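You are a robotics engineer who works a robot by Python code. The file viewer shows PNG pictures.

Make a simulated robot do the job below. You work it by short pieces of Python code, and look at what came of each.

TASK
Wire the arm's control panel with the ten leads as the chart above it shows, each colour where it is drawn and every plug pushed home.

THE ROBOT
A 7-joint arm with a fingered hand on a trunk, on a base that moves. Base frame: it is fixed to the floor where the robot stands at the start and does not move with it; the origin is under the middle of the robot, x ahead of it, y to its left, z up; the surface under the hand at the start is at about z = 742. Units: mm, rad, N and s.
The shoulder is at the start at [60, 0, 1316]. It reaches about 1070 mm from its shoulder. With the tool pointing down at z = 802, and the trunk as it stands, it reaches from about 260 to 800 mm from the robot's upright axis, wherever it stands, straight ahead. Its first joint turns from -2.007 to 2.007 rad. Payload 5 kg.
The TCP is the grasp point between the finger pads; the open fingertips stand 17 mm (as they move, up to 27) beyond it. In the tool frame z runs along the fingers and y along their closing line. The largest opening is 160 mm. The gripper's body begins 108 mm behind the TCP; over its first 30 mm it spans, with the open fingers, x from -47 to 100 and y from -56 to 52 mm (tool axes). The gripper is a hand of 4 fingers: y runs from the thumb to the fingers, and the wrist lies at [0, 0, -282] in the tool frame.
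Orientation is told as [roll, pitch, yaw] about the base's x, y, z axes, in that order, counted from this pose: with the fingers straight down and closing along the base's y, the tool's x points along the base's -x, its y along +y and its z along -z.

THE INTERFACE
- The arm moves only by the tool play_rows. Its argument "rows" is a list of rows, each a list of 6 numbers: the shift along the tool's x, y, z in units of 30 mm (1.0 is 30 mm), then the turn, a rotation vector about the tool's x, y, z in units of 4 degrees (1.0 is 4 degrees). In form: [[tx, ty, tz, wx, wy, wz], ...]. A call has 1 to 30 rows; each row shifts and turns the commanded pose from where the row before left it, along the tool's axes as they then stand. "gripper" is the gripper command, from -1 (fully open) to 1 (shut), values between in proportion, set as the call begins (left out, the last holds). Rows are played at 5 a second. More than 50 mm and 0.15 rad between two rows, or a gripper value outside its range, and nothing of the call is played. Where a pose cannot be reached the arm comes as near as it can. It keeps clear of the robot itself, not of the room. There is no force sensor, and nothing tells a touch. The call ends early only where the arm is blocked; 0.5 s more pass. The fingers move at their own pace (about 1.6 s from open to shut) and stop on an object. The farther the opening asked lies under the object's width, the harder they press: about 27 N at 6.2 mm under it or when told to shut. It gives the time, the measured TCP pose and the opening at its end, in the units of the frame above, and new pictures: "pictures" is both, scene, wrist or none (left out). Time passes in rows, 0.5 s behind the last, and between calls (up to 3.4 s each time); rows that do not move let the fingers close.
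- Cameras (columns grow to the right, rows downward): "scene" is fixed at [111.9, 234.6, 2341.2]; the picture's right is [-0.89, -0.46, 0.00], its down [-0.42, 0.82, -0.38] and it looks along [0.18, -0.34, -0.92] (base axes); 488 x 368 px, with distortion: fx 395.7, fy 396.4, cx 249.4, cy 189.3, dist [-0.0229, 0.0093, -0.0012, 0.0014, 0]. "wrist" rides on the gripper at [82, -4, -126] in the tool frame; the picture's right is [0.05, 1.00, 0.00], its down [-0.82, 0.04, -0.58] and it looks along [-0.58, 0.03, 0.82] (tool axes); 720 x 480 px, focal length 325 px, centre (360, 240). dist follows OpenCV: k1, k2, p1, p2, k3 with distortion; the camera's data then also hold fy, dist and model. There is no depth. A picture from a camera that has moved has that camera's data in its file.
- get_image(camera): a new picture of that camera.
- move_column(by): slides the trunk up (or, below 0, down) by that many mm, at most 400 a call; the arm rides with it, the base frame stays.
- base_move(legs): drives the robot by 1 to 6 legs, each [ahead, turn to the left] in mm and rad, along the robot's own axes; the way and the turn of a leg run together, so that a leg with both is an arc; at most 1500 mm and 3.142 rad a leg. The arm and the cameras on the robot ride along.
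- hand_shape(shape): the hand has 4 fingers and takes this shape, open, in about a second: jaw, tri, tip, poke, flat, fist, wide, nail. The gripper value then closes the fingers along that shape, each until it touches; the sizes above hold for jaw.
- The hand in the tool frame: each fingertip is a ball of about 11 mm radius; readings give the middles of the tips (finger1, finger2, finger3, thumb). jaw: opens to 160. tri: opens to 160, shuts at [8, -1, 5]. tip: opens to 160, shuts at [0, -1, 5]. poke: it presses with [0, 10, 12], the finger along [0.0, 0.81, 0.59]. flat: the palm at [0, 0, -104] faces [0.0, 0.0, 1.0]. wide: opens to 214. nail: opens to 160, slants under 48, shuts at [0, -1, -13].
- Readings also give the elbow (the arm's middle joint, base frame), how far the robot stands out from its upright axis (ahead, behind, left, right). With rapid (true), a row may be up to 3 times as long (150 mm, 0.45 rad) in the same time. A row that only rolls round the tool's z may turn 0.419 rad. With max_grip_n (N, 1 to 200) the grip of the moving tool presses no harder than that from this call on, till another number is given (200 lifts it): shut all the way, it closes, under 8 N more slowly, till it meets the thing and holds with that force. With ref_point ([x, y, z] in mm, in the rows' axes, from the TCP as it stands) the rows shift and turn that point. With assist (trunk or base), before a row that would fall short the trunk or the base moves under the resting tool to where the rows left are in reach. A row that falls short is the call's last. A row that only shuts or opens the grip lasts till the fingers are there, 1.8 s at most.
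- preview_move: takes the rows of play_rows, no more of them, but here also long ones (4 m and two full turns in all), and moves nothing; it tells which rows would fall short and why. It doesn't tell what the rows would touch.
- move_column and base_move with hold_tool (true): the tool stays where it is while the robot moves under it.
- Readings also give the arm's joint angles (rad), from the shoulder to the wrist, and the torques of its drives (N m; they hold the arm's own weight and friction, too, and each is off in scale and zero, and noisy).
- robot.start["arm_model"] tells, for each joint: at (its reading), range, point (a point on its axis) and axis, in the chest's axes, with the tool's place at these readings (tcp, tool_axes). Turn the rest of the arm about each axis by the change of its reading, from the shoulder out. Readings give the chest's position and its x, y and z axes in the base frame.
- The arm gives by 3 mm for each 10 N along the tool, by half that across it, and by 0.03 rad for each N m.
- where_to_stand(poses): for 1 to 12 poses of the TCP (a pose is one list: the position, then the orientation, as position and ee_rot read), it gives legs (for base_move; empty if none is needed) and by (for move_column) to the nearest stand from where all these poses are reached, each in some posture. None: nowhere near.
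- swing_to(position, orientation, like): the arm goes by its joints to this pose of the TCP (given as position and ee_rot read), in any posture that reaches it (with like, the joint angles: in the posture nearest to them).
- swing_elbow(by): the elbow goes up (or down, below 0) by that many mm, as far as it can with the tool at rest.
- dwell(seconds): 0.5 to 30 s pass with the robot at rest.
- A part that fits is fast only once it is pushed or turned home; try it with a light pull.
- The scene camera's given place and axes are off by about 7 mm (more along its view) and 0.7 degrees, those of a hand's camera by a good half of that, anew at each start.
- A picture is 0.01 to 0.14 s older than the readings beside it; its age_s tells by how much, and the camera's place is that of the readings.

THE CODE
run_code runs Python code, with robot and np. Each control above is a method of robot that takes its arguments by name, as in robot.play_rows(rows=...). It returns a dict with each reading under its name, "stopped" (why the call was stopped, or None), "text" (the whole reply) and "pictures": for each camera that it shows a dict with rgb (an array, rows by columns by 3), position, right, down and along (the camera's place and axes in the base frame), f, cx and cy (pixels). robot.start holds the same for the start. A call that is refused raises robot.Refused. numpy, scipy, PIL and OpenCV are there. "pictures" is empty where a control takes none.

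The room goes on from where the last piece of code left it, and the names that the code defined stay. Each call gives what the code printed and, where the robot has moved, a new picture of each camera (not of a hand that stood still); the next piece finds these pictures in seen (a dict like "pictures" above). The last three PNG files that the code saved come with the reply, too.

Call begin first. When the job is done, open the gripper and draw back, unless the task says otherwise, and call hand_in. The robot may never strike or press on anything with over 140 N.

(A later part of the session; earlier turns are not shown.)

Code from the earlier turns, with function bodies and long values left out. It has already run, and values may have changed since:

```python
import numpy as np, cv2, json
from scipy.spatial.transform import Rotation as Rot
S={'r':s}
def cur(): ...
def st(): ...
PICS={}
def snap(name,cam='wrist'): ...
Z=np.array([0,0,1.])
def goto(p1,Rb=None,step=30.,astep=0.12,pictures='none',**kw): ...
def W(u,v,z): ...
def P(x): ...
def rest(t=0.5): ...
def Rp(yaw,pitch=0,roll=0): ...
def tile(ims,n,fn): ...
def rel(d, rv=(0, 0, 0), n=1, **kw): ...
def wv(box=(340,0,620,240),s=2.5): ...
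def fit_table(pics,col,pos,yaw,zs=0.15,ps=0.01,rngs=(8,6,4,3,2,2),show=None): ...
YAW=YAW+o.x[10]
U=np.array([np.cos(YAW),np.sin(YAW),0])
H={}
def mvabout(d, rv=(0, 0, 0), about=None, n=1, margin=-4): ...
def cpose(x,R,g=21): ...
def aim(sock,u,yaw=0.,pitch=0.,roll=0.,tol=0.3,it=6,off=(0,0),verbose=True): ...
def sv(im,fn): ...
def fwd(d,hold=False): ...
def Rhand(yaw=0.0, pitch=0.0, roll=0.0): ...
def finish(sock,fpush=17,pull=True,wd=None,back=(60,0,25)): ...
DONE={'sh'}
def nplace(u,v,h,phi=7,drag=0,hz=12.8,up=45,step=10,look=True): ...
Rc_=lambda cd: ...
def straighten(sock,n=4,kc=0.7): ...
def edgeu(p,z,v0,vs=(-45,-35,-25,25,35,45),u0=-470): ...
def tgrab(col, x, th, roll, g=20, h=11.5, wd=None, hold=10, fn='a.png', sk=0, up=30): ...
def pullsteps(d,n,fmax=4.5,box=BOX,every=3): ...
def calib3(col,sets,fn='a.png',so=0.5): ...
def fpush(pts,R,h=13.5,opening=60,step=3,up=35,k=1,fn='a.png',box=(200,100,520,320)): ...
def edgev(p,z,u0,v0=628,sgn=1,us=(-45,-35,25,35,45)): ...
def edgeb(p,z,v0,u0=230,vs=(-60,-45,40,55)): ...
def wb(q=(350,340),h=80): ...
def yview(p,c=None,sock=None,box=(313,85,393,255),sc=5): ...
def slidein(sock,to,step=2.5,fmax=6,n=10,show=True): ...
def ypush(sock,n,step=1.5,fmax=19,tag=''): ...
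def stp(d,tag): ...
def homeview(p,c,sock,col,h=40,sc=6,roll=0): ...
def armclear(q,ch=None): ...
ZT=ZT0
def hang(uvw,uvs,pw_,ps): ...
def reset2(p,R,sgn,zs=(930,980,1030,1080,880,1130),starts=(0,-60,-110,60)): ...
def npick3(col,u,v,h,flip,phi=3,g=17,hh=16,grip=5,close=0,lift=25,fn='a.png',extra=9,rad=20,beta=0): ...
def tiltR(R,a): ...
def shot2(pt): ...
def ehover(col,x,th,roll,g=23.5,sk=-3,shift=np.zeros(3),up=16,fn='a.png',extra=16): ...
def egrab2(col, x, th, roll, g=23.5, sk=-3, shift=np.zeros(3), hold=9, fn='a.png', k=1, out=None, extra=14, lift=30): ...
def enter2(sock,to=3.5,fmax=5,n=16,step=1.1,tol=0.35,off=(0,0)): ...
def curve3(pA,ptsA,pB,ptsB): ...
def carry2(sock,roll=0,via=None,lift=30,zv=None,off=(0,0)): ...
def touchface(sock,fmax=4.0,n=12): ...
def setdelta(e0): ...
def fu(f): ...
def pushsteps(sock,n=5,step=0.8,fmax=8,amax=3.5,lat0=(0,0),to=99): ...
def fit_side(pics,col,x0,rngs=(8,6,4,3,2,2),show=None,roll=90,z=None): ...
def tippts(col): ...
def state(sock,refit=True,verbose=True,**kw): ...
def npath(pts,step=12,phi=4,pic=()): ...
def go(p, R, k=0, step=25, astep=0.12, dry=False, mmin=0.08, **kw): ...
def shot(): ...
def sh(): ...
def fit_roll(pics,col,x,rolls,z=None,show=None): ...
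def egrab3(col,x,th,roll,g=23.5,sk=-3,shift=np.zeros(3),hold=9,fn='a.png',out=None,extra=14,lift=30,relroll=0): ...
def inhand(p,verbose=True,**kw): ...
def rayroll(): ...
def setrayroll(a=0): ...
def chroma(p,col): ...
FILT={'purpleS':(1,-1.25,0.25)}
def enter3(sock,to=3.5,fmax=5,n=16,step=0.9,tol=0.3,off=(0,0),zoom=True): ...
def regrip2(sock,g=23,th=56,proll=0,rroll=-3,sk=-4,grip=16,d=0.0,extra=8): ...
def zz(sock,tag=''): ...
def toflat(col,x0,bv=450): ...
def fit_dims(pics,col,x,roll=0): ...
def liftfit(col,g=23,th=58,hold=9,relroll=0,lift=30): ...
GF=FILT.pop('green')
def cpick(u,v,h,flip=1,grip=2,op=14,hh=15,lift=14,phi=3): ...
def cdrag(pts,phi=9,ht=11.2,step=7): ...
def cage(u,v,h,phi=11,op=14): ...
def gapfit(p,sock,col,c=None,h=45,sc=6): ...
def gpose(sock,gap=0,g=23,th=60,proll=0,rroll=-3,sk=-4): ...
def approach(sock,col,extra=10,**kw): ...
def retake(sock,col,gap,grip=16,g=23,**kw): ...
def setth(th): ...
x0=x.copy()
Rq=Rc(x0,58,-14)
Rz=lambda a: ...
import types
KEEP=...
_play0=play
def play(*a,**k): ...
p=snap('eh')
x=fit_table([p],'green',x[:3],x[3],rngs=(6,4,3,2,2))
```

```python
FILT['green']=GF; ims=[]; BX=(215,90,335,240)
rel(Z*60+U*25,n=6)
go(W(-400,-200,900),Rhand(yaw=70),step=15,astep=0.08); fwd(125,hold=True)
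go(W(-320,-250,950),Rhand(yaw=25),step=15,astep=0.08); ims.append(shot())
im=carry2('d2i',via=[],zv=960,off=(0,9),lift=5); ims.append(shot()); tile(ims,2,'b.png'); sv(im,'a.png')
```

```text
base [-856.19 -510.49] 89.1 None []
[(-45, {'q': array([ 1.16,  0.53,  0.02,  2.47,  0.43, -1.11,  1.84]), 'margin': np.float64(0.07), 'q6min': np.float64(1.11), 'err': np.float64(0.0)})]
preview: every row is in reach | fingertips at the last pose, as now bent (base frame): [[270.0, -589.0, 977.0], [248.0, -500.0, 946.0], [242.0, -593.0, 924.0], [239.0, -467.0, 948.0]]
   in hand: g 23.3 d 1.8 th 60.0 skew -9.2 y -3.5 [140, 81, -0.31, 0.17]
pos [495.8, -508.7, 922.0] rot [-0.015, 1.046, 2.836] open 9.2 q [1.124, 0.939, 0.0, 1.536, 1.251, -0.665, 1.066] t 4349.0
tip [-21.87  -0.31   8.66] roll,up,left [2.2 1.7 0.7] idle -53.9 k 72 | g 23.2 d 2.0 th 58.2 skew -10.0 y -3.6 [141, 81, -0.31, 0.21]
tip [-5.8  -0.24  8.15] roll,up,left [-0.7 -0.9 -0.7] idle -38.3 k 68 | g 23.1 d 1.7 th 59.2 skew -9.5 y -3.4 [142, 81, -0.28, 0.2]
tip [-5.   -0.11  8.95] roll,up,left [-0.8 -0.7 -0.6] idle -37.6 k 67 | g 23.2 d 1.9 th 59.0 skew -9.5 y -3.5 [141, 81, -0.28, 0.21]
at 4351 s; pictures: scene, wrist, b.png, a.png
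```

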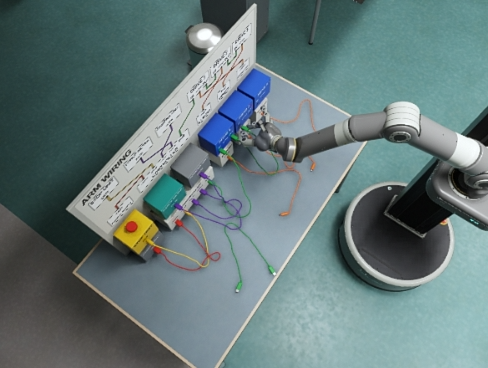

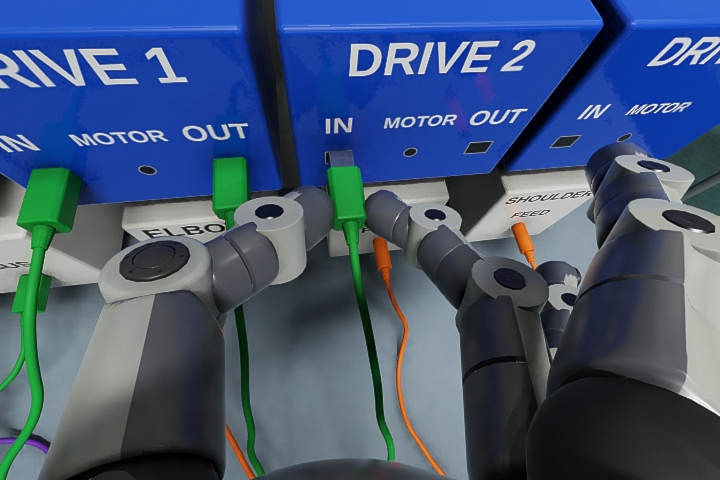

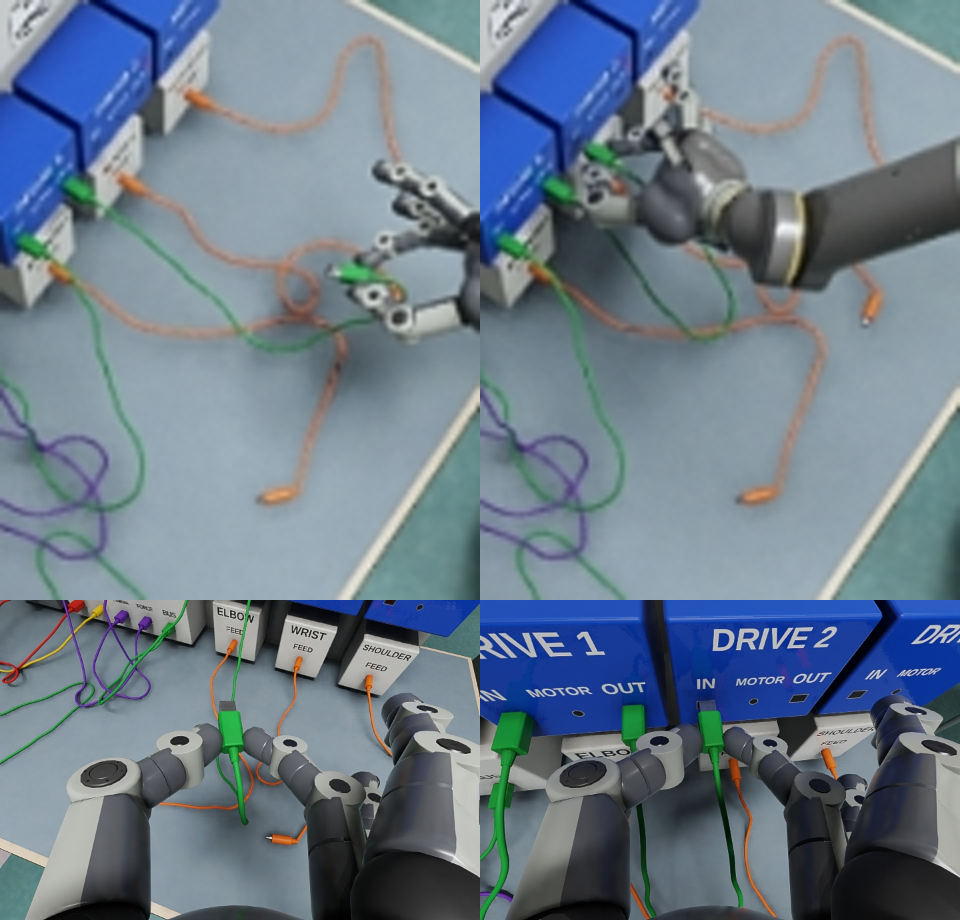

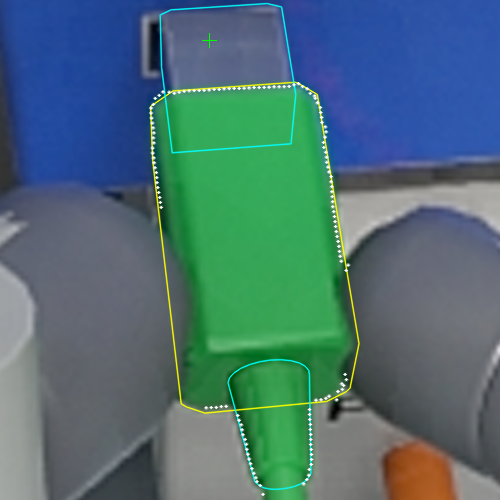

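```python
H['kw']=dict(sa=(0.06,0.004,0.1))
im=touchface('d2i',fmax=3); sv(im,'a.png'); print(S['r']['opening'],S['r']['fingertips'])
```

```text
dep 3.2 e [-3.1 -0.2  9.2] ang [-0.7 -0.7 -0.7] idle -36 F [0.3 0.3 0.1] | g 23.3 d 1.9 th 59.0 skew -9.4 y -3.5 [141,  0.23
 dep 4.3 e [-1.7 -0.3  8.8] ang [-0.1 -0.7 -0.6] idle -34 F [-0.   0.  -0.5] | g 23.4 d 2.1 th 59.0 skew -9.5 y -3.5 [141,  0.19
 dep 5.1 e [-1.3 -0.4  9.4] ang [ 0.2 -0.7 -0.8] idle -34 F [-1.  -0.1 -0.7] | g 23.2 d 2.4 th 59.0 skew -9.3 y -3.2 [141,  0.19
 dep 5.0 e [-1.1 -0.4  9. ] ang [ 0.5 -0.8 -0.8] idle -31 F [-2.   0.1 -1.1] | g 22.8 d 2.6 th 59.0 skew -9.3 y -3.2 [139,  0.18
 dep 5.1 e [-1.4 -0.4  9.5] ang [ 0.4 -0.8 -0.9] idle -27 F [-5.6 -0.5  0.6] | g 23.2 d 2.6 th 59.1 skew -9.2 y -3.0 [134,  0.23
8.9 [[29.7, 94.7, 4.5], [0.6, 14.1, 6.3], [-29.3, 95.1, 3.6], [-0.5, -18.6, 3.1]]
at 4354 s; pictures: scene, wrist, a.png
```

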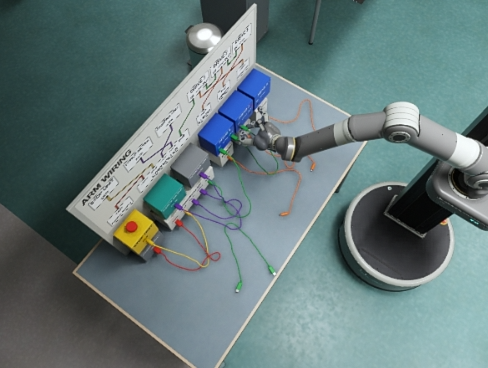

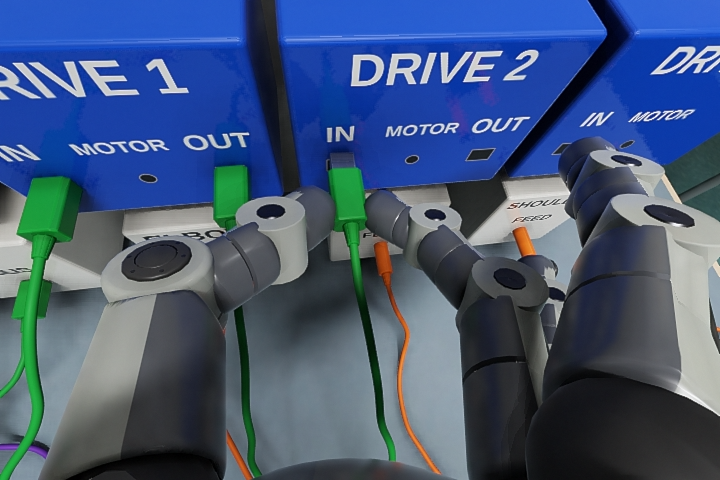

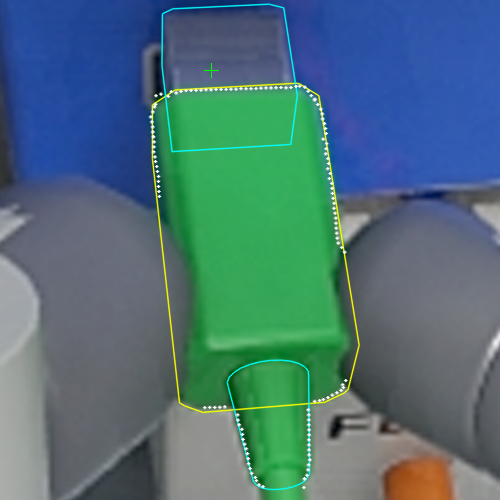

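```python
setdelta(-1.3); mvabout([-7,0,0],margin=-3); im=aim('d2i',-3.5); sv(im,'b.png')
print(enter3('d2i',to=5.5,fmax=7,n=18)); print(S['r']['opening'],S['r']['fingertips'])
```

```text
along ray 2.2 -> g 24.6 d 4.3
tip [-4.1  -1.22  7.41] roll,up,left [-0.6 -0.7 -1.7] idle -32.1 k 63 | g 24.1 d 4.2 th 59.1 skew -8.3 y -3.3 [136, 79, 0.03, 0.21]
tip [-2.75 -0.6  -1.05] roll,up,left [ 0.1 -0.2 -0.1] idle -32.4 k 64 | g 24.5 d 4.2 th 59.0 skew -8.4 y -3.5 [136, 79, 0.07, 0.18]
tip [-3.98 -0.03 -0.58] roll,up,left [ 0.  -0.2 -0.1] idle -35.2 k 65 | g 24.5 d 4.2 th 59.0 skew -8.3 y -3.5 [136, 79, 0.04, 0.18]
tip [-4.35  0.25  0.01] roll,up,left [-0.2 -0.2 -0.1] idle -35.5 k 66 | g 24.4 d 4.2 th 59.0 skew -8.3 y -3.5 [136, 79, 0.04, 0.2]
 dep -3.0 e [-3.4  0.6  0.5] ang [ 0.2 -0.2 -0.1] idle -35 F [-0.7 -0.5  0.3] | g 24.4 d 4.2 th 58.9 skew -8.3 y -3.5 [136,  0.18
 dep -2.3 e [-2.5  0.7  0.2] ang [ 0.1 -0.1 -0.1] idle -34 F [-2.  -0.5  0.8] | g 24.5 d 4.2 th 58.9 skew -8.3 y -3.5 [137,  0.16
 dep -2.8 e [-2.6 -0.1 -0.4] ang [ 0.2 -0.1 -0. ] idle -34 F [ 1.3  0.6 -0.9] | g 24.5 d 4.2 th 58.9 skew -8.4 y -3.5 [137,  0.18
 dep -2.9 e [-2.7 -0.5 -0.2] ang [ 0.  -0.1 -0.1] idle -34 F [-0.4 -0.2 -0.2] | g 24.5 d 4.2 th 58.8 skew -8.3 y -3.5 [136,  0.19
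 dep -1.4 e [-1.8  0.   0.6] ang [ 0.2 -0.  -0.1] idle -33 F [-0.9 -0.3  0.7] | g 24.5 d 4.2 th 58.8 skew -8.3 y -3.5 [135,  0.17
 dep -1.7 e [-1.6  0.2 -0.3] ang [-0.1 -0.  -0.1] idle -33 F [-0.5  0.2 -0.1] | g 24.5 d 4.2 th 58.8 skew -8.3 y -3.5 [136,  0.18
 dep -1.0 e [-0.9 -0.1 -0.2] ang [-0.2  0.  -0.1] idle -32 F [ 0.3 -0.  -0.4] | g 24.5 d 4.2 th 58.8 skew -8.3 y -3.5 [136,  0.17
 dep 0.6 e [ 0.6 -0.2  0. ] ang [-0.2  0.  -0.2] idle -31 F [ 0.  -0.2 -0.2] | g 24.5 d 4.2 th 58.7 skew -8.2 y -3.5 [136,  0.17
 dep 1.5 e [ 1.1 -0.2  0.5] ang [ 0.1  0.1 -0.3] idle -30 F [-0.6 -0.2 -0. ] | g 24.5 d 4.2 th 58.7 skew -8.1 y -3.5 [137,  0.16
 dep 1.8 e [1.8 0.  0.1] ang [ 0.6  0.1 -0.6] idle -29 F [-0.2  0.3 -1.3] | g 24.2 d 4.2 th 58.7 skew -7.7 y -3.8 [138,  0.13
 dep 2.3 e [ 2.4 -0.  -0.1] ang [ 0.   0.1 -0.4] idle -29 F [-0.3  0.1 -0.8] | g 24.1 d 4.2 th 58.7 skew -8.0 y -3.8 [138,  0.15
 dep 2.7 e [2.6 0.1 0.1] ang [-0.1  0.   0.1] idle -26 F [-2.3  0.  -0.8] | g 23.6 d 4.3 th 58.6 skew -8.5 y -3.6 [139,  0.13
 dep 2.7 e [2.5 0.  0.3] ang [0.2 0.1 0.2] idle -22 F [-3.   0.  -1.1] | g 23.7 d 4.3 th 58.6 skew -8.6 y -3.4 [138,  0.14
 dep 4.1 e [3.4 0.  1. ] ang [-0.   0.1  0.4] idle -21 F [-3.6 -0.1 -0.7] | g 23.5 d 4.3 th 58.6 skew -8.8 y -3.4 [139,  0.16
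 dep 3.9 e [3.4 0.1 0.8] ang [0.4 0.1 0.3] idle -21 F [-5.7 -1.  -0.5] | g 23.6 d 4.3 th 58.6 skew -8.6 y -3.4 [136,  0.2
 dep 4.3 e [ 3.9 -0.   0.6] ang [-0.1  0.1 -0.3] idle -20 F [-6.3 -0.4 -0.1] | g 23.5 d 4.3 th 58.6 skew -8.1 y -3.3 [137,  0.16
 dep 5.7 e [5.2 0.  0.7] ang [0.  0.  0.3] idle -19 F [-6.4  0.1 -0.6] | g 23.5 d 4.3 th 58.6 skew -8.7 y -3.3 [137,  0.18
5.6531275874062805
8.7 [[30.0, 94.4, 3.8], [-0.5, 14.6, 6.9], [-29.7, 95.3, 3.8], [-0.2, -18.6, 3.5]]
at 4365 s; pictures: scene, wrist, b.png, a.png
```

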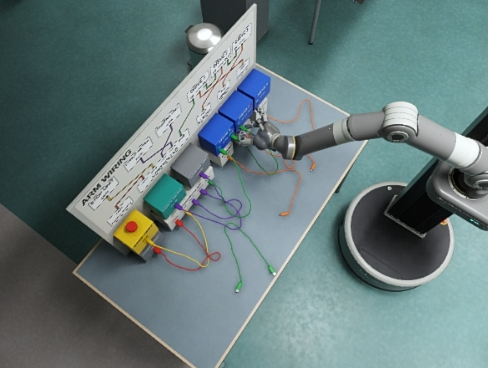

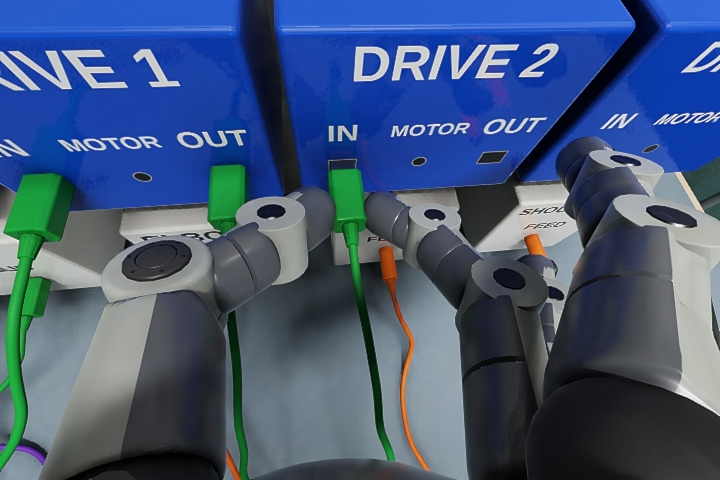

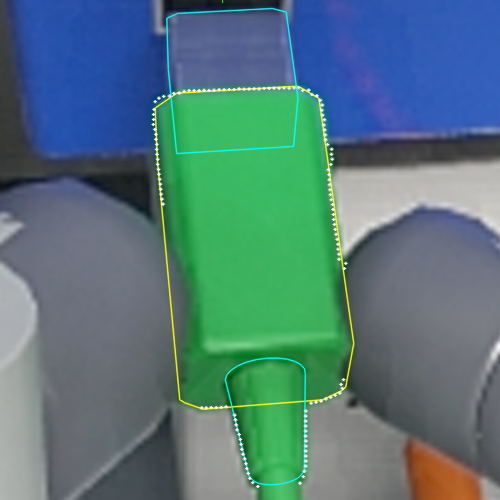

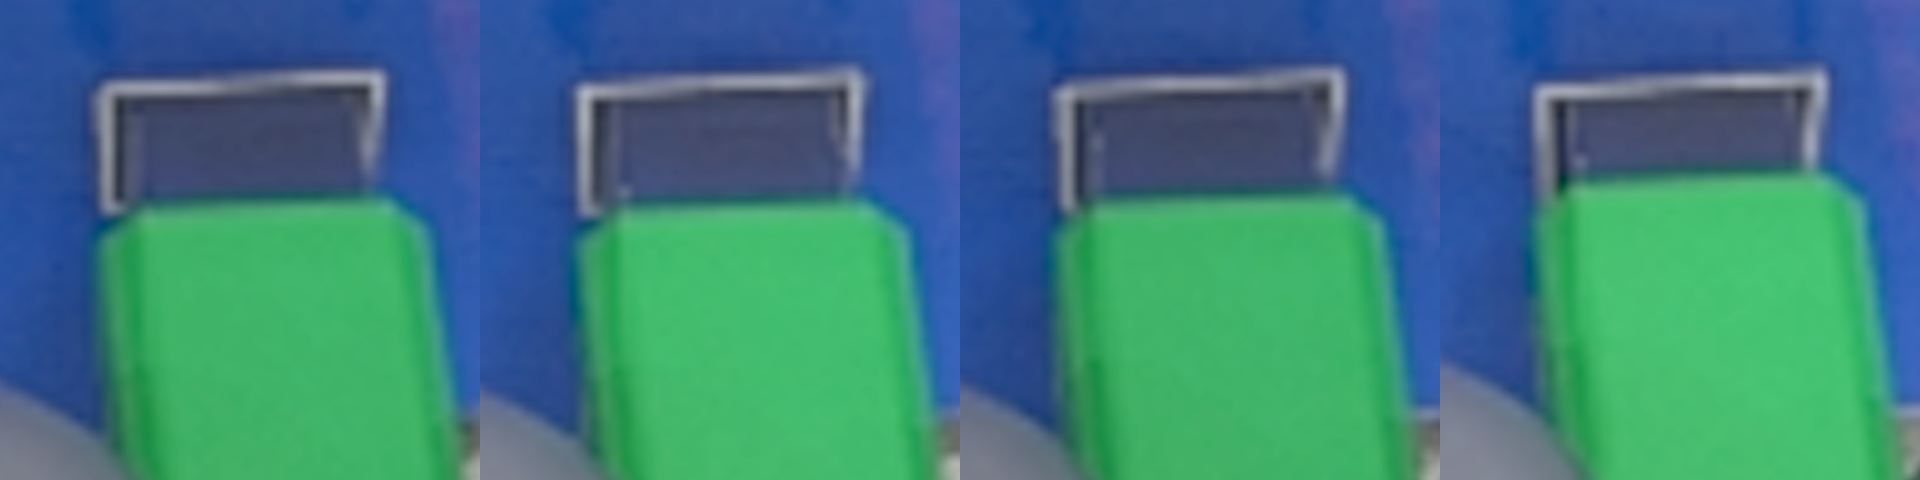

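```python
H['kw']={}
regrip2('d2i',g=24,th=60,proll=0,rroll=-3,sk=-4,grip=16,extra=7); straighten('d2i'); pushsteps('d2i',n=16,step=1.3,fmax=20,to=12.0)
```

```text
depth after easing 6.2
regrip o 13.4 dep 5.8 e [ 5.4 -0.3  0.8] ang [-1.8  1.8 -3.8] idle -17 F [ 2.6 -0.3 -1.6] | g 23.1 d 0.0 th 58.4 skew -3.0 y -0.6 [136,  0.17
str dep 5.7 e [ 5.5 -0.4  0.5] ang [-2.3  1.  -3.8] idle -16 F [ 1.1 -0.1 -0.8] | g 23.2 d 0.0 th 59.2 skew -3.1 y -0.6 [135,  0.15
str dep 5.7 e [ 5.4 -0.4  0.7] ang [-2.8  1.4 -2.3] idle -16 F [ 1.8  1.1 -1.5] | g 23.2 d 0.0 th 58.7 skew -4.5 y -0.7 [138,  0.12
str dep 5.7 e [ 5.4 -0.3  0.5] ang [-1.9  0.3 -1.4] idle -16 F [ 1.   2.  -1.7] | g 23.2 d 0.0 th 59.7 skew -5.4 y -0.8 [134,  0.18
str dep 5.8 e [ 5.3 -0.3  0.7] ang [-2.5  0.3 -1. ] idle -16 F [ 0.4  2.  -1.6] | g 23.2 d 0.0 th 59.6 skew -5.8 y -0.8 [135,  0.21
fu -3.8 o 13.5 dep 5.8 e [ 5.3 -0.3  0.7] ang [-2.4  0.3 -0.7] idle -16 F [-2.7  2.  -0.9] | g 23.2 d 0.0 th 59.6 skew -6.1 y -0.8 [135,  0.18
fu -4.3 o 13.5 dep 5.8 e [ 5.4 -0.4  0.6] ang [-2.4 -0.1 -0.5] idle -16 F [-2.5  2.7 -1.5] | g 23.1 d 0.0 th 59.9 skew -6.3 y -0.7 [134,  0.18
fu -6.8 o 13.7 dep 6.3 e [ 5.9 -0.5  0.6] ang [-2.  -0.2 -0.5] idle -15 F [-5.5  1.3 -1.1] | g 22.9 d 0.0 th 60.0 skew -6.3 y -0.6 [133,  0.21
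fu -9.0 o 13.7 dep 6.6 e [ 6.2 -0.5  0.7] ang [-1.5  0.2 -0.4] idle -15 F [-7.8  1.6 -1. ] | g 22.7 d 0.0 th 59.5 skew -6.3 y -0.5 [134,  0.21
fu -10.3 o 13.8 dep 7.4 e [ 7.1 -0.5  0.6] ang [-1.5  0.6 -0.4] idle -13 F [-8.7  1.4 -1.3] | g 22.5 d 0.0 th 59.0 skew -6.4 y -0.4 [136,  0.18
fu -11.6 o 13.8 dep 7.9 e [ 7.6 -0.4  0.5] ang [-1.6  0.7 -0.9] idle -13 F [-8.   2.2 -3. ] | g 22.4 d 0.1 th 59.0 skew -5.9 y -0.4 [135,  0.18
fu -13.0 o 13.4 dep 8.1 e [ 7.9 -0.5  0.4] ang [-1.7  0.6 -0.8] idle -12 F [-11.6   1.   -1.2] | g 22.4 d 0.1 th 59.1 skew -5.9 y -0.4 [134,  0.17
fu -14.8 o 13.4 dep 8.5 e [ 8.3 -0.5  0.6] ang [-2.2  1.3 -0.9] idle -12 F [-10.6   2.4  -3.5] | g 22.3 d 0.1 th 58.4 skew -5.8 y -0.3 [135,  0.16
fu -17.8 o 13.5 dep 9.0 e [ 8.7 -0.4  0.6] ang [-2.1  1.1 -1. ] idle -11 F [-15.2   1.3  -2.2] | g 22.0 d 0.1 th 58.6 skew -5.7 y -0.2 [135,  0.22
fu -14.1 o 13.5 dep 12.6 e [12.5 -0.4  0.5] ang [-1.6  1.3 -0.4] idle -8 F [-12.5   2.1  -1.3] | g 22.4 d 0.1 th 58.3 skew -6.3 y -0.3 [134,  0.13
at 4378 s; pictures: scene, wrist, b.png, a.png
```

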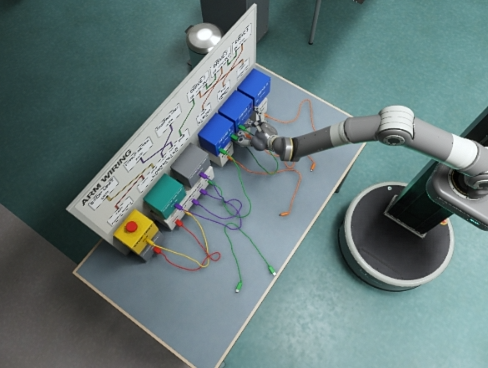

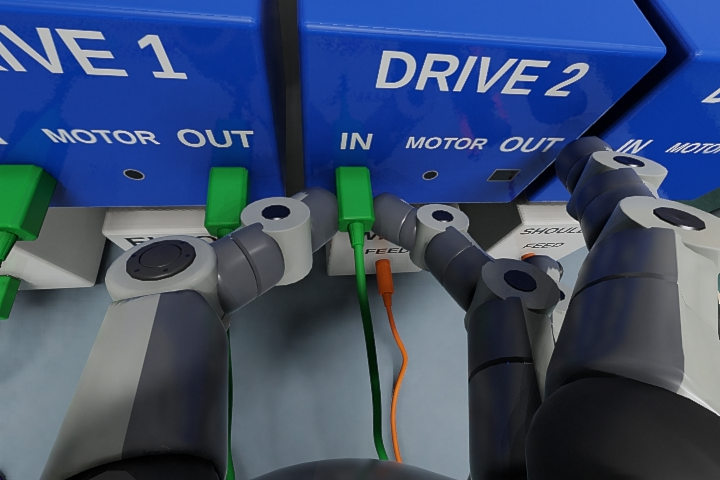

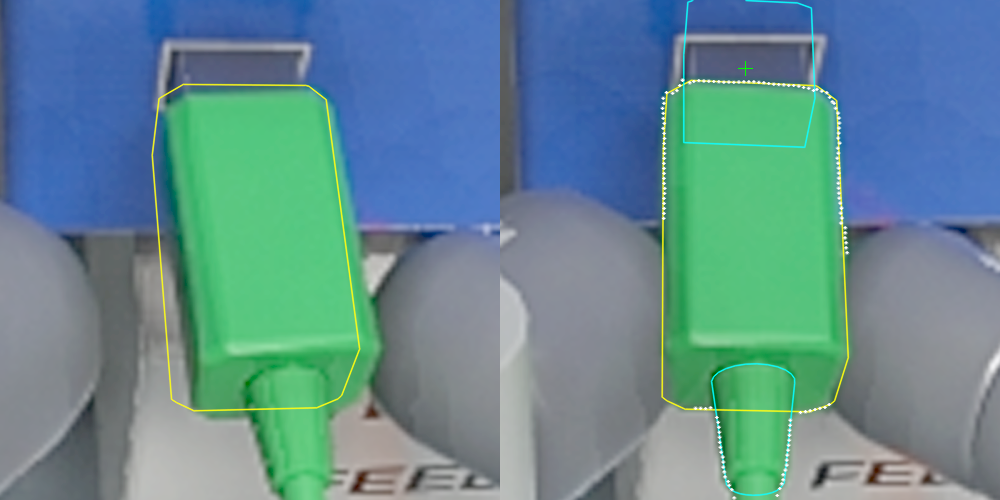

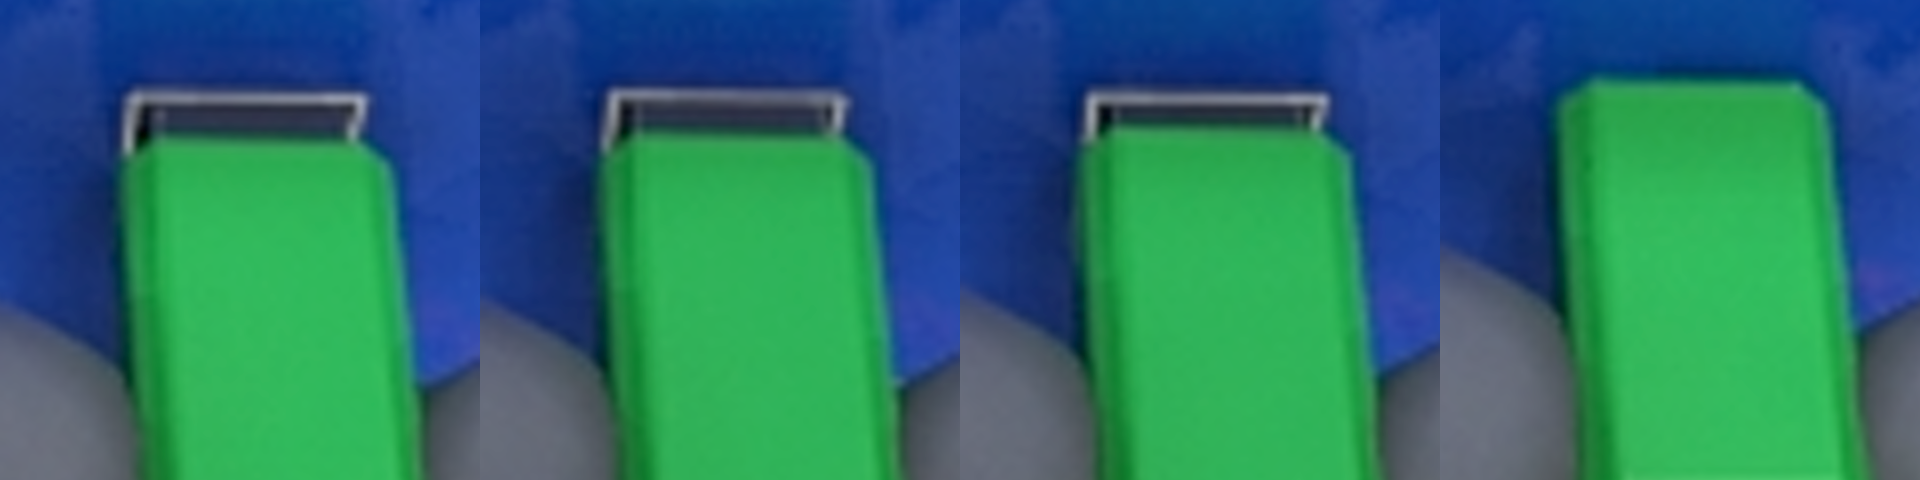

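```python
finish('d2i',fpush=17,wd=12,back=(40,0,35)); DONE.add('d2i'); H['kw']={}; FILT.pop('green'); sv(wv((0,0,720,480),1.5),'b.png')
goto(cur()[0]-U*130+Z*20,cur()[1],20); fwd(300)
reset2(W(-400,130,960),Rc_(158),+1)
x=npick3('green',-445,161,158,1,hh=16,g=17); st()
```

```text
push dep 12.9 e [12.6 -0.4  0.9] ang [-2.   2.1  0.1] idle -8 F [-9.5  2.6 -3.9] | g 22.3 d 0.1 th 57.4 skew -6.7 y -0.3 [136,  0.13
push dep 12.8 e [12.8 -0.5  0.5] ang [-2.   1.9  0. ] idle -7 F [-12.9   1.9  -3. ] | g 22.2 d 0.1 th 57.6 skew -6.6 y -0.3 [135,  0.12
push dep 13.0 e [12.8 -0.3  1.1] ang [-2.2  3.5  0.2] idle -7 F [-16.4   1.4  -3.7] | g 21.9 d 0.0 th 56.0 skew -6.6 y -0.1 [136,  0.15
push dep 12.8 e [12.7 -0.5  0.7] ang [-1.8  2.3 -0.1] idle -7 F [-18.8   0.8  -2.8] | g 21.9 d 0.1 th 57.1 skew -6.4 y 0.0 [138, 8 0.16
ease dep 12.8 e [12.7 -0.4  0.6] ang [-1.8  2.   0.3] idle -8 F [-1.5  3.7 -4.5] | g 22.4 d 0.1 th 57.6 skew -7.0 y -0.5 [136,  0.22
pull dep 12.8 e [12.7 -0.3  0.5] ang [-2.3  1.2  0.5] idle -8 F [ 0.9  3.6 -4.2] | g 22.5 d 0.1 th 58.4 skew -7.1 y -0.6 [133,  0.16
pull dep 12.9 e [12.7 -0.3  0.7] ang [-1.8  1.4  0.6] idle -8 F [ 2.5  3.6 -4.2] | g 22.7 d 0.0 th 58.3 skew -7.2 y -0.8 [140,  0.14
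pull dep 12.8 e [12.5 -0.4  0.5] ang [-1.7  0.2  0.6] idle -9 F [ 3.7  3.5 -2. ] | g 23.1 d 0.1 th 59.5 skew -7.3 y -1.1 [139,  0.16
re dep 12.9 e [12.5 -0.3  0.8] ang [-1.9  1.   0.7] idle -9 F [-1.   3.2 -4.1] | g 22.7 d 0.0 th 58.7 skew -7.3 y -0.9 [140,  0.18
re dep 12.7 e [12.4 -0.4  0.5] ang [-1.9  0.2  0.4] idle -8 F [-9.   1.8 -2. ] | g 22.7 d 0.1 th 59.4 skew -7.1 y -0.8 [134,  0.18
ease dep 12.7 e [12.4 -0.4  0.6] ang [-1.7  0.3  0.3] idle -8 F [-1.6  2.6 -2.6] | g 22.7 d 0.1 th 59.3 skew -7.1 y -0.7 [134,  0.17
home depth 12.8 under pull 12.75681377748428
base [-853.87 -213.43] 89.1 None []
swung 930 (np.float64(153.0), array([-400.,   64.,  923.]), array([-201.,  207.,  984.]))
pos [208.9, -98.7, 930.3] rot [0.032, -0.001, -0.513] open 24.9 q [1.019, 0.515, 0.017, 1.868, -0.208, 0.852, -0.874] t 4394.3
plug green P [-445.44  162.5   748.2 ] yaw 158.1 pitch,roll [0.   0.01] bias -0.37 n 77 med 0.07
plug green P [-448.49  163.71  748.2 ] yaw 158.1 pitch,roll [0.03 0.  ] bias -0.39 n 88 med 0.09
down [25.5 16.4 23.2 15.9] [-0.4 -0.8  0.7]
held 7.8 [[30.3, 100.1, 0.6], [0.6, 13.7, -12.5], [-29.7, 100.3, 1.9], [-0.3, -17.2, -13.3]]
pos [179.7, -67.5, 769.6] rot [0.061, 0.001, -0.515] open 7.8 q [0.96, 0.808, 0.033, 1.904, -0.086, 0.438, -0.707] t 4408.0
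at 4408 s; pictures: scene, wrist, b.png, a.png
```

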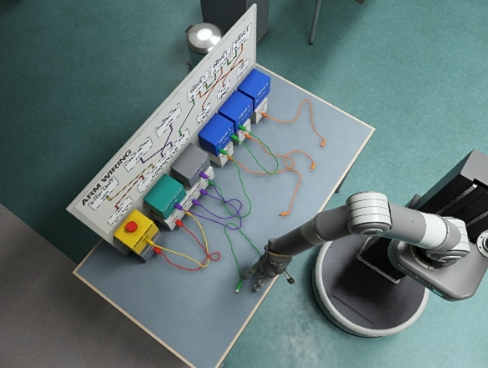

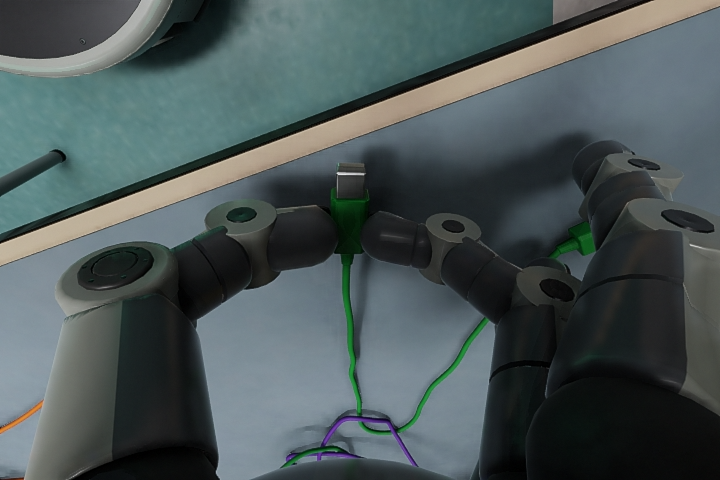

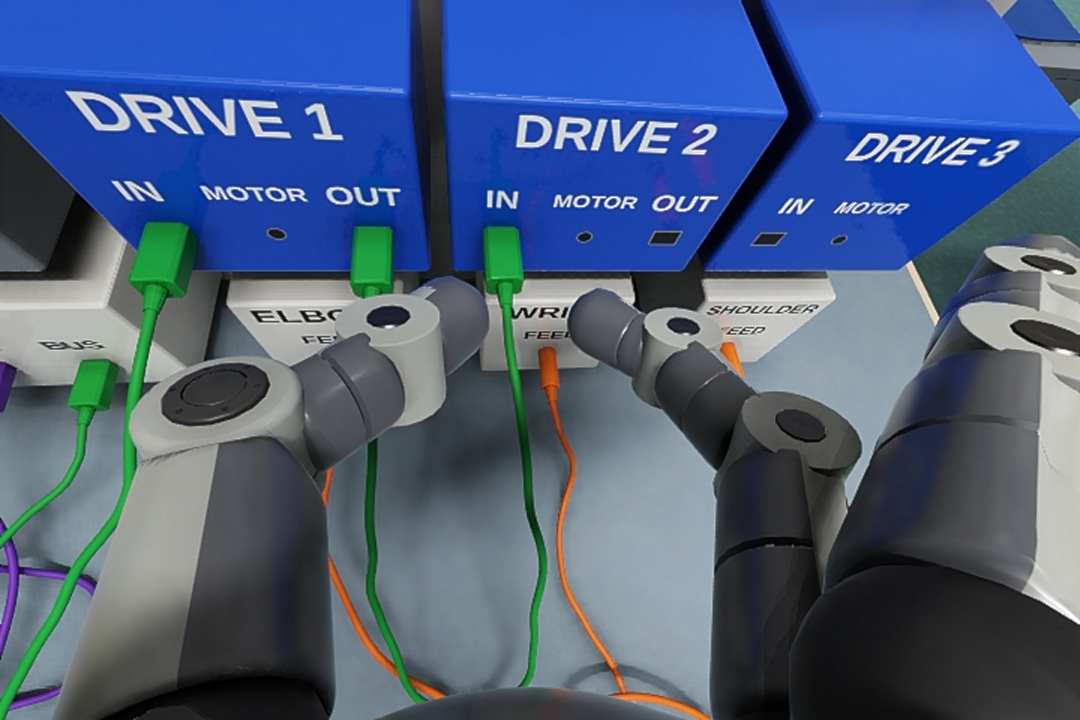

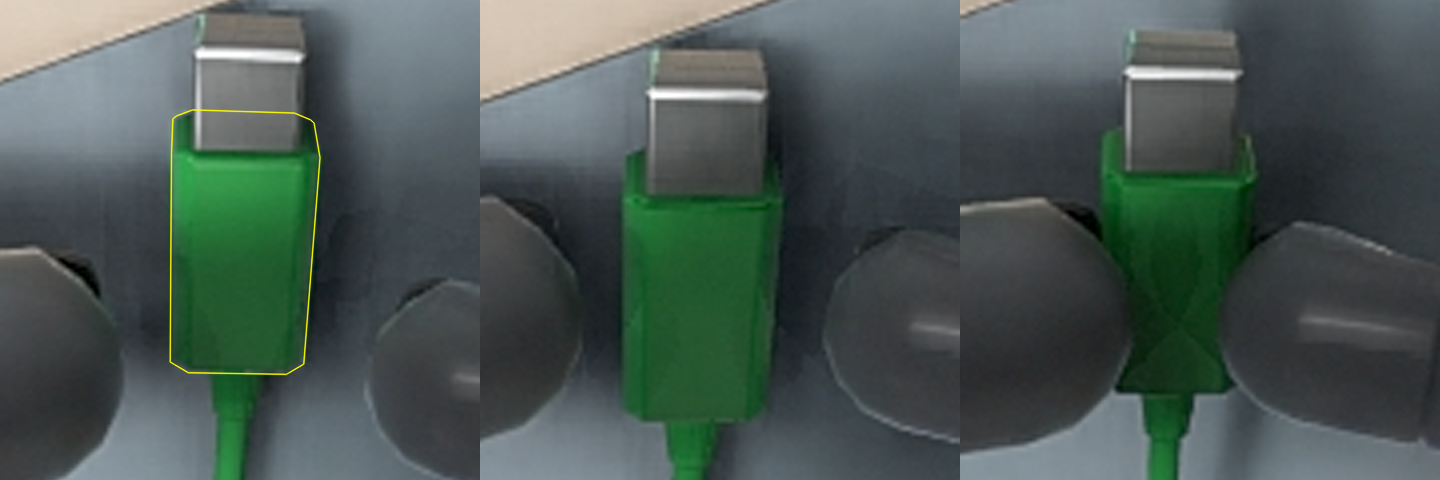

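```python
ims=[]; BX=(210,150,330,300)
npath([(-510,135,35,175)]); fwd(-300,hold=True)
npath([(-515,30,35,205),(-480,-90,35,230),(-450,-220,35,240)],pic=(0,1,2)); tile(ims,3,'a.png'); st()
```

```text
opening 7.5 z 764
base [-857.15 -510.82] 88.8 None []
 opening 7.2 z 763
 opening 7.2 z 765
 opening 7.2 z 764
pos [115.3, -439.5, 763.5] rot [0.069, 0.003, 0.918] open 7.2 q [1.328, 0.819, 0.304, 1.986, -0.532, 0.501, -1.934] t 4424.0
at 4424 s; pictures: scene, wrist, a.png
```

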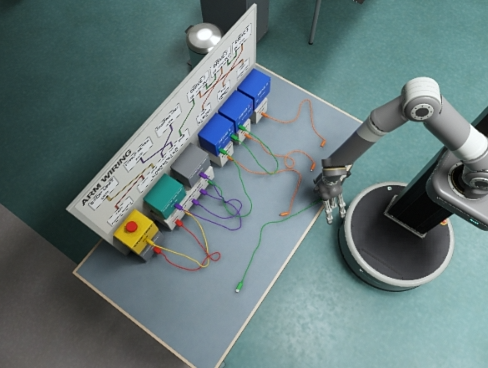

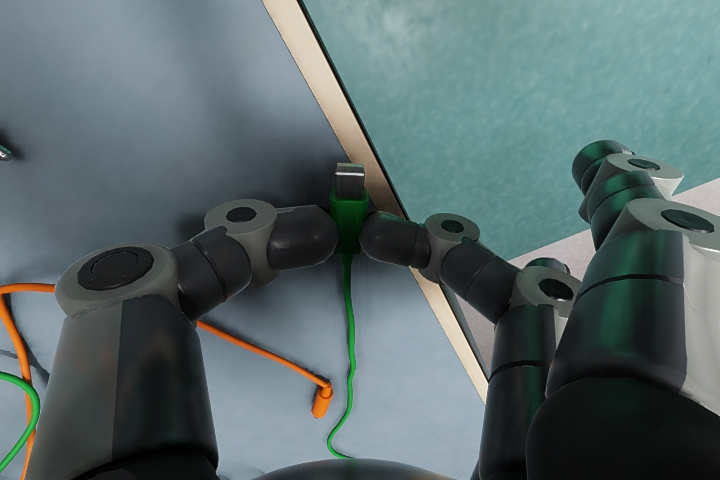

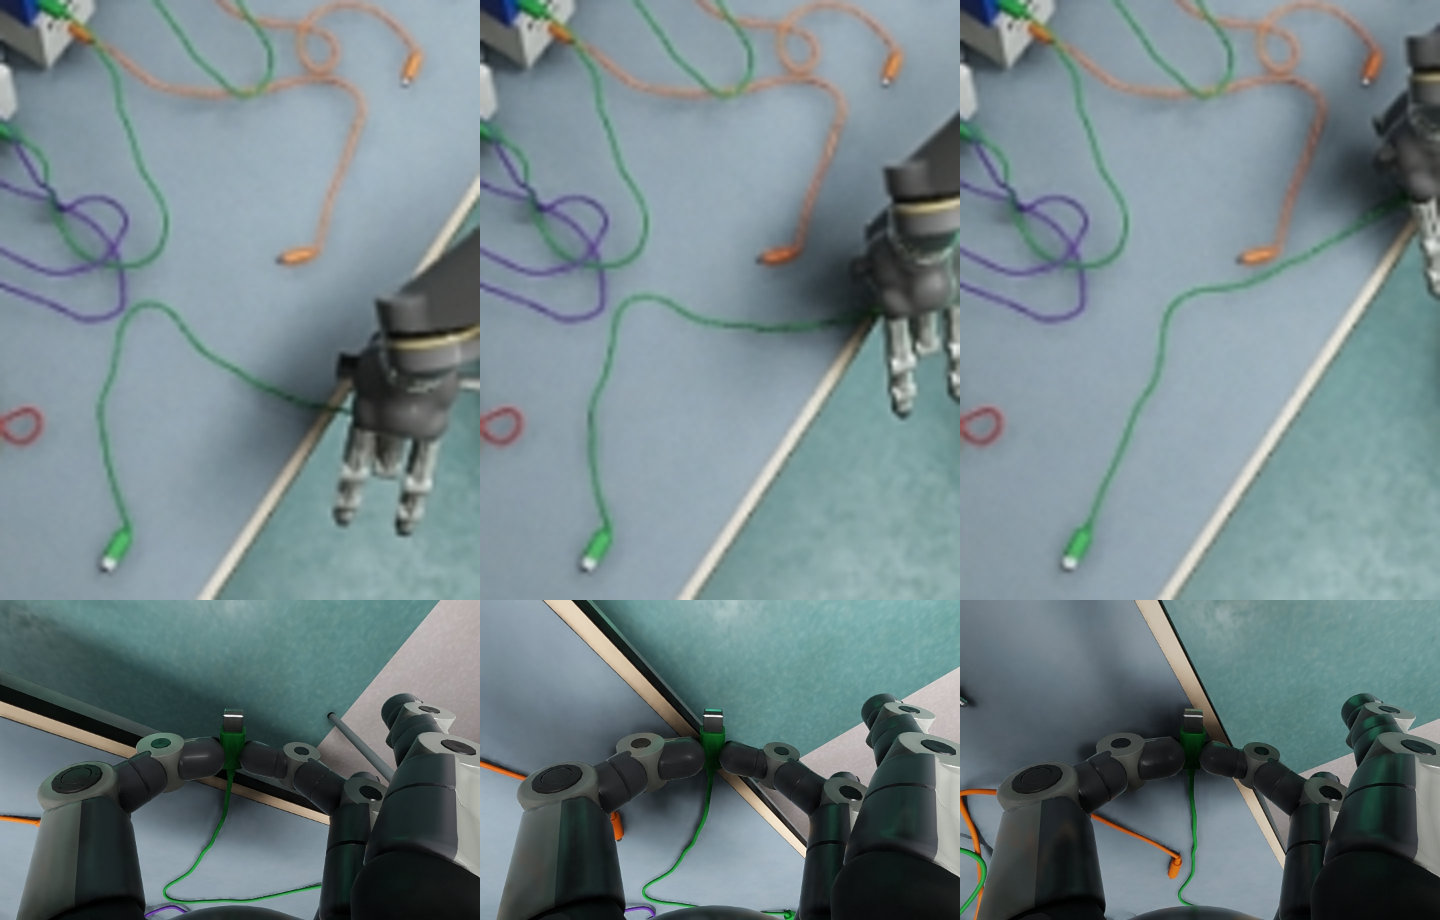

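```python
ims=[]; BX=(230,130,350,280)
npath([(-500,-200,130,235)]); fwd(-220,hold=True)
npath([(-570,-220,170,230),(-560,-330,150,240),(-490,-460,90,250)],pic=(0,1,2)); tile(ims,3,'a.png'); st()
```

```text
opening 7.2 z 859
base [-863.7  -730.77] 88.7 None []
 opening 7.2 z 898
 opening 7.2 z 881
 opening 7.2 z 819
pos [41.3, -673.2, 818.7] rot [0.076, 0.003, 1.09] open 7.2 q [1.407, 0.649, 0.379, 2.138, -0.524, 0.552, -2.124] t 4438.7
at 4439 s; pictures: scene, wrist, a.png
```

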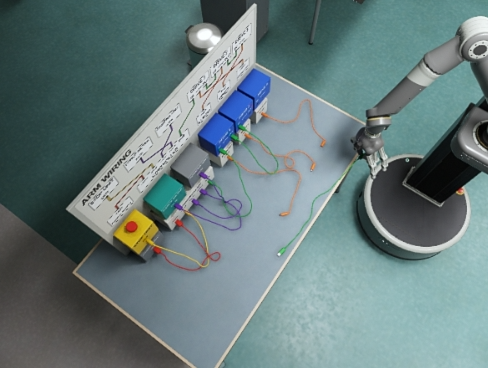

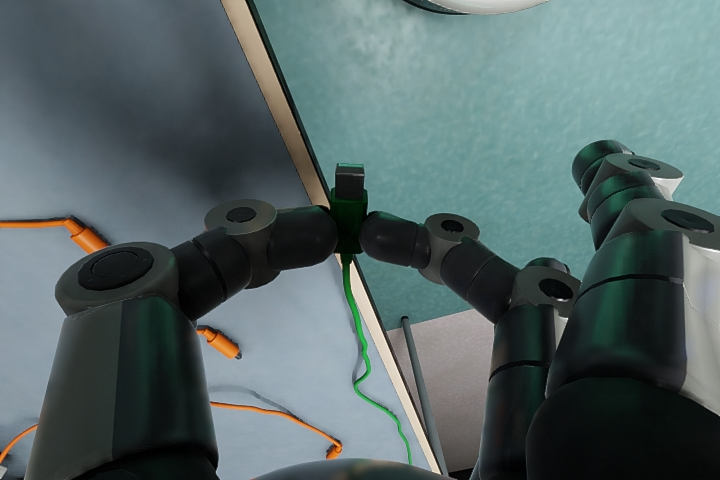

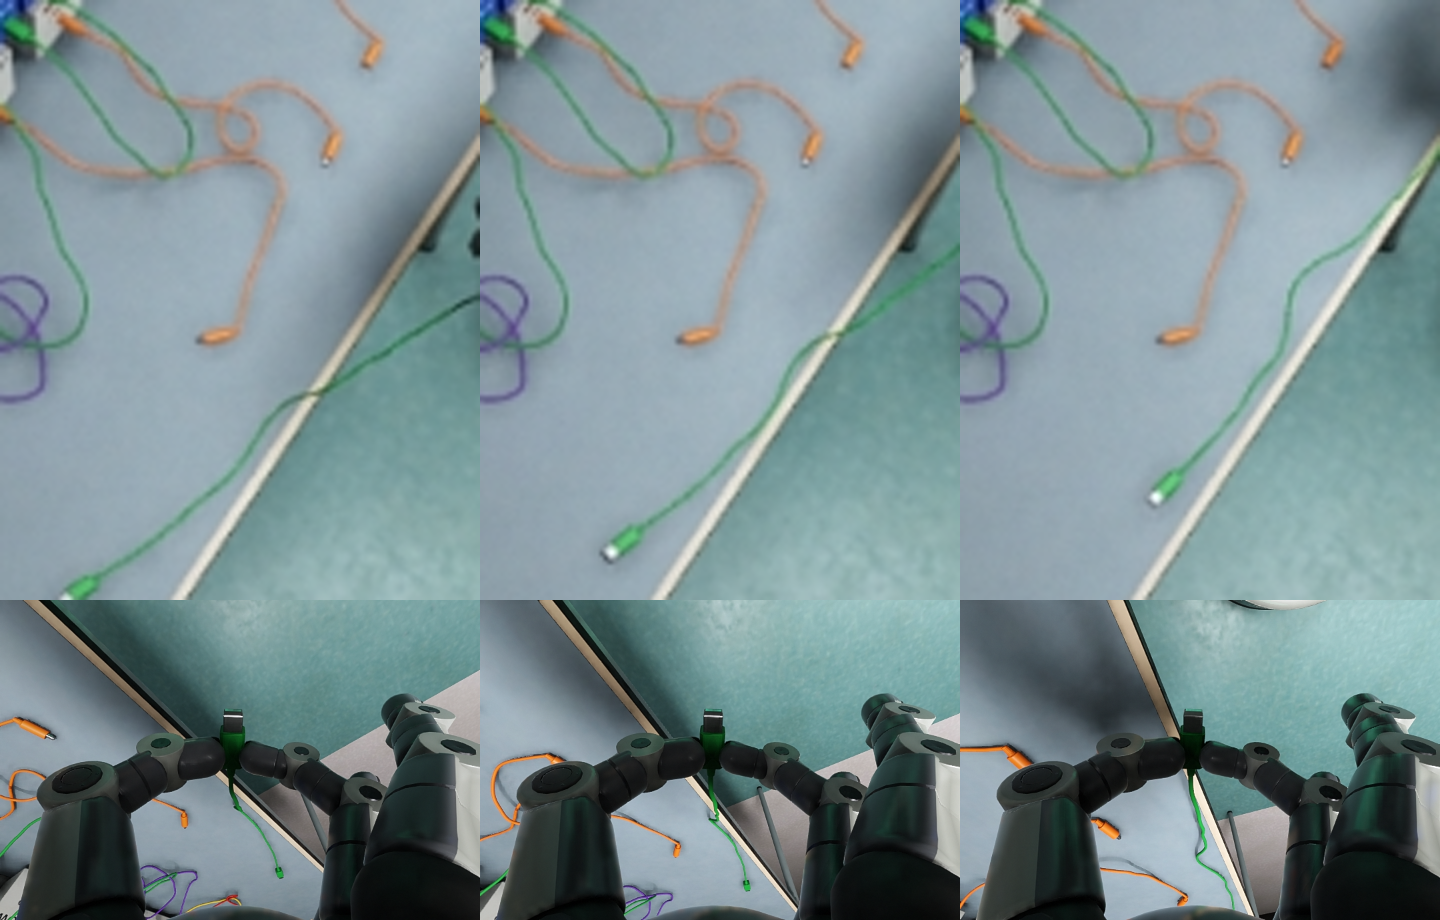

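```python
ims=[]; BX=(250,115,370,265)
npath([(-420,-470,80,255),(-390,-500,40,255)],pic=(1,)); tile(ims,1,'a.png')
x=nplace(-392,-505,255,phi=5,hz=15.5); print(P(x[:3]),np.degrees(x[3]-YAW))
```

```text
opening 7.2 z 808
 opening 7.2 z 769
tips [13.5 18.4 12.4 16.9] [ 0.7 -0.2  4.7]
plug green P [-391.95 -515.94  748.2 ] yaw -97.5 pitch,roll [0.   0.02] bias -0.33 n 77 med 0.15
[-391.95 -515.94  748.2 ] 262.52547313730594
at 4448 s; pictures: scene, wrist, a.png, b.png
```

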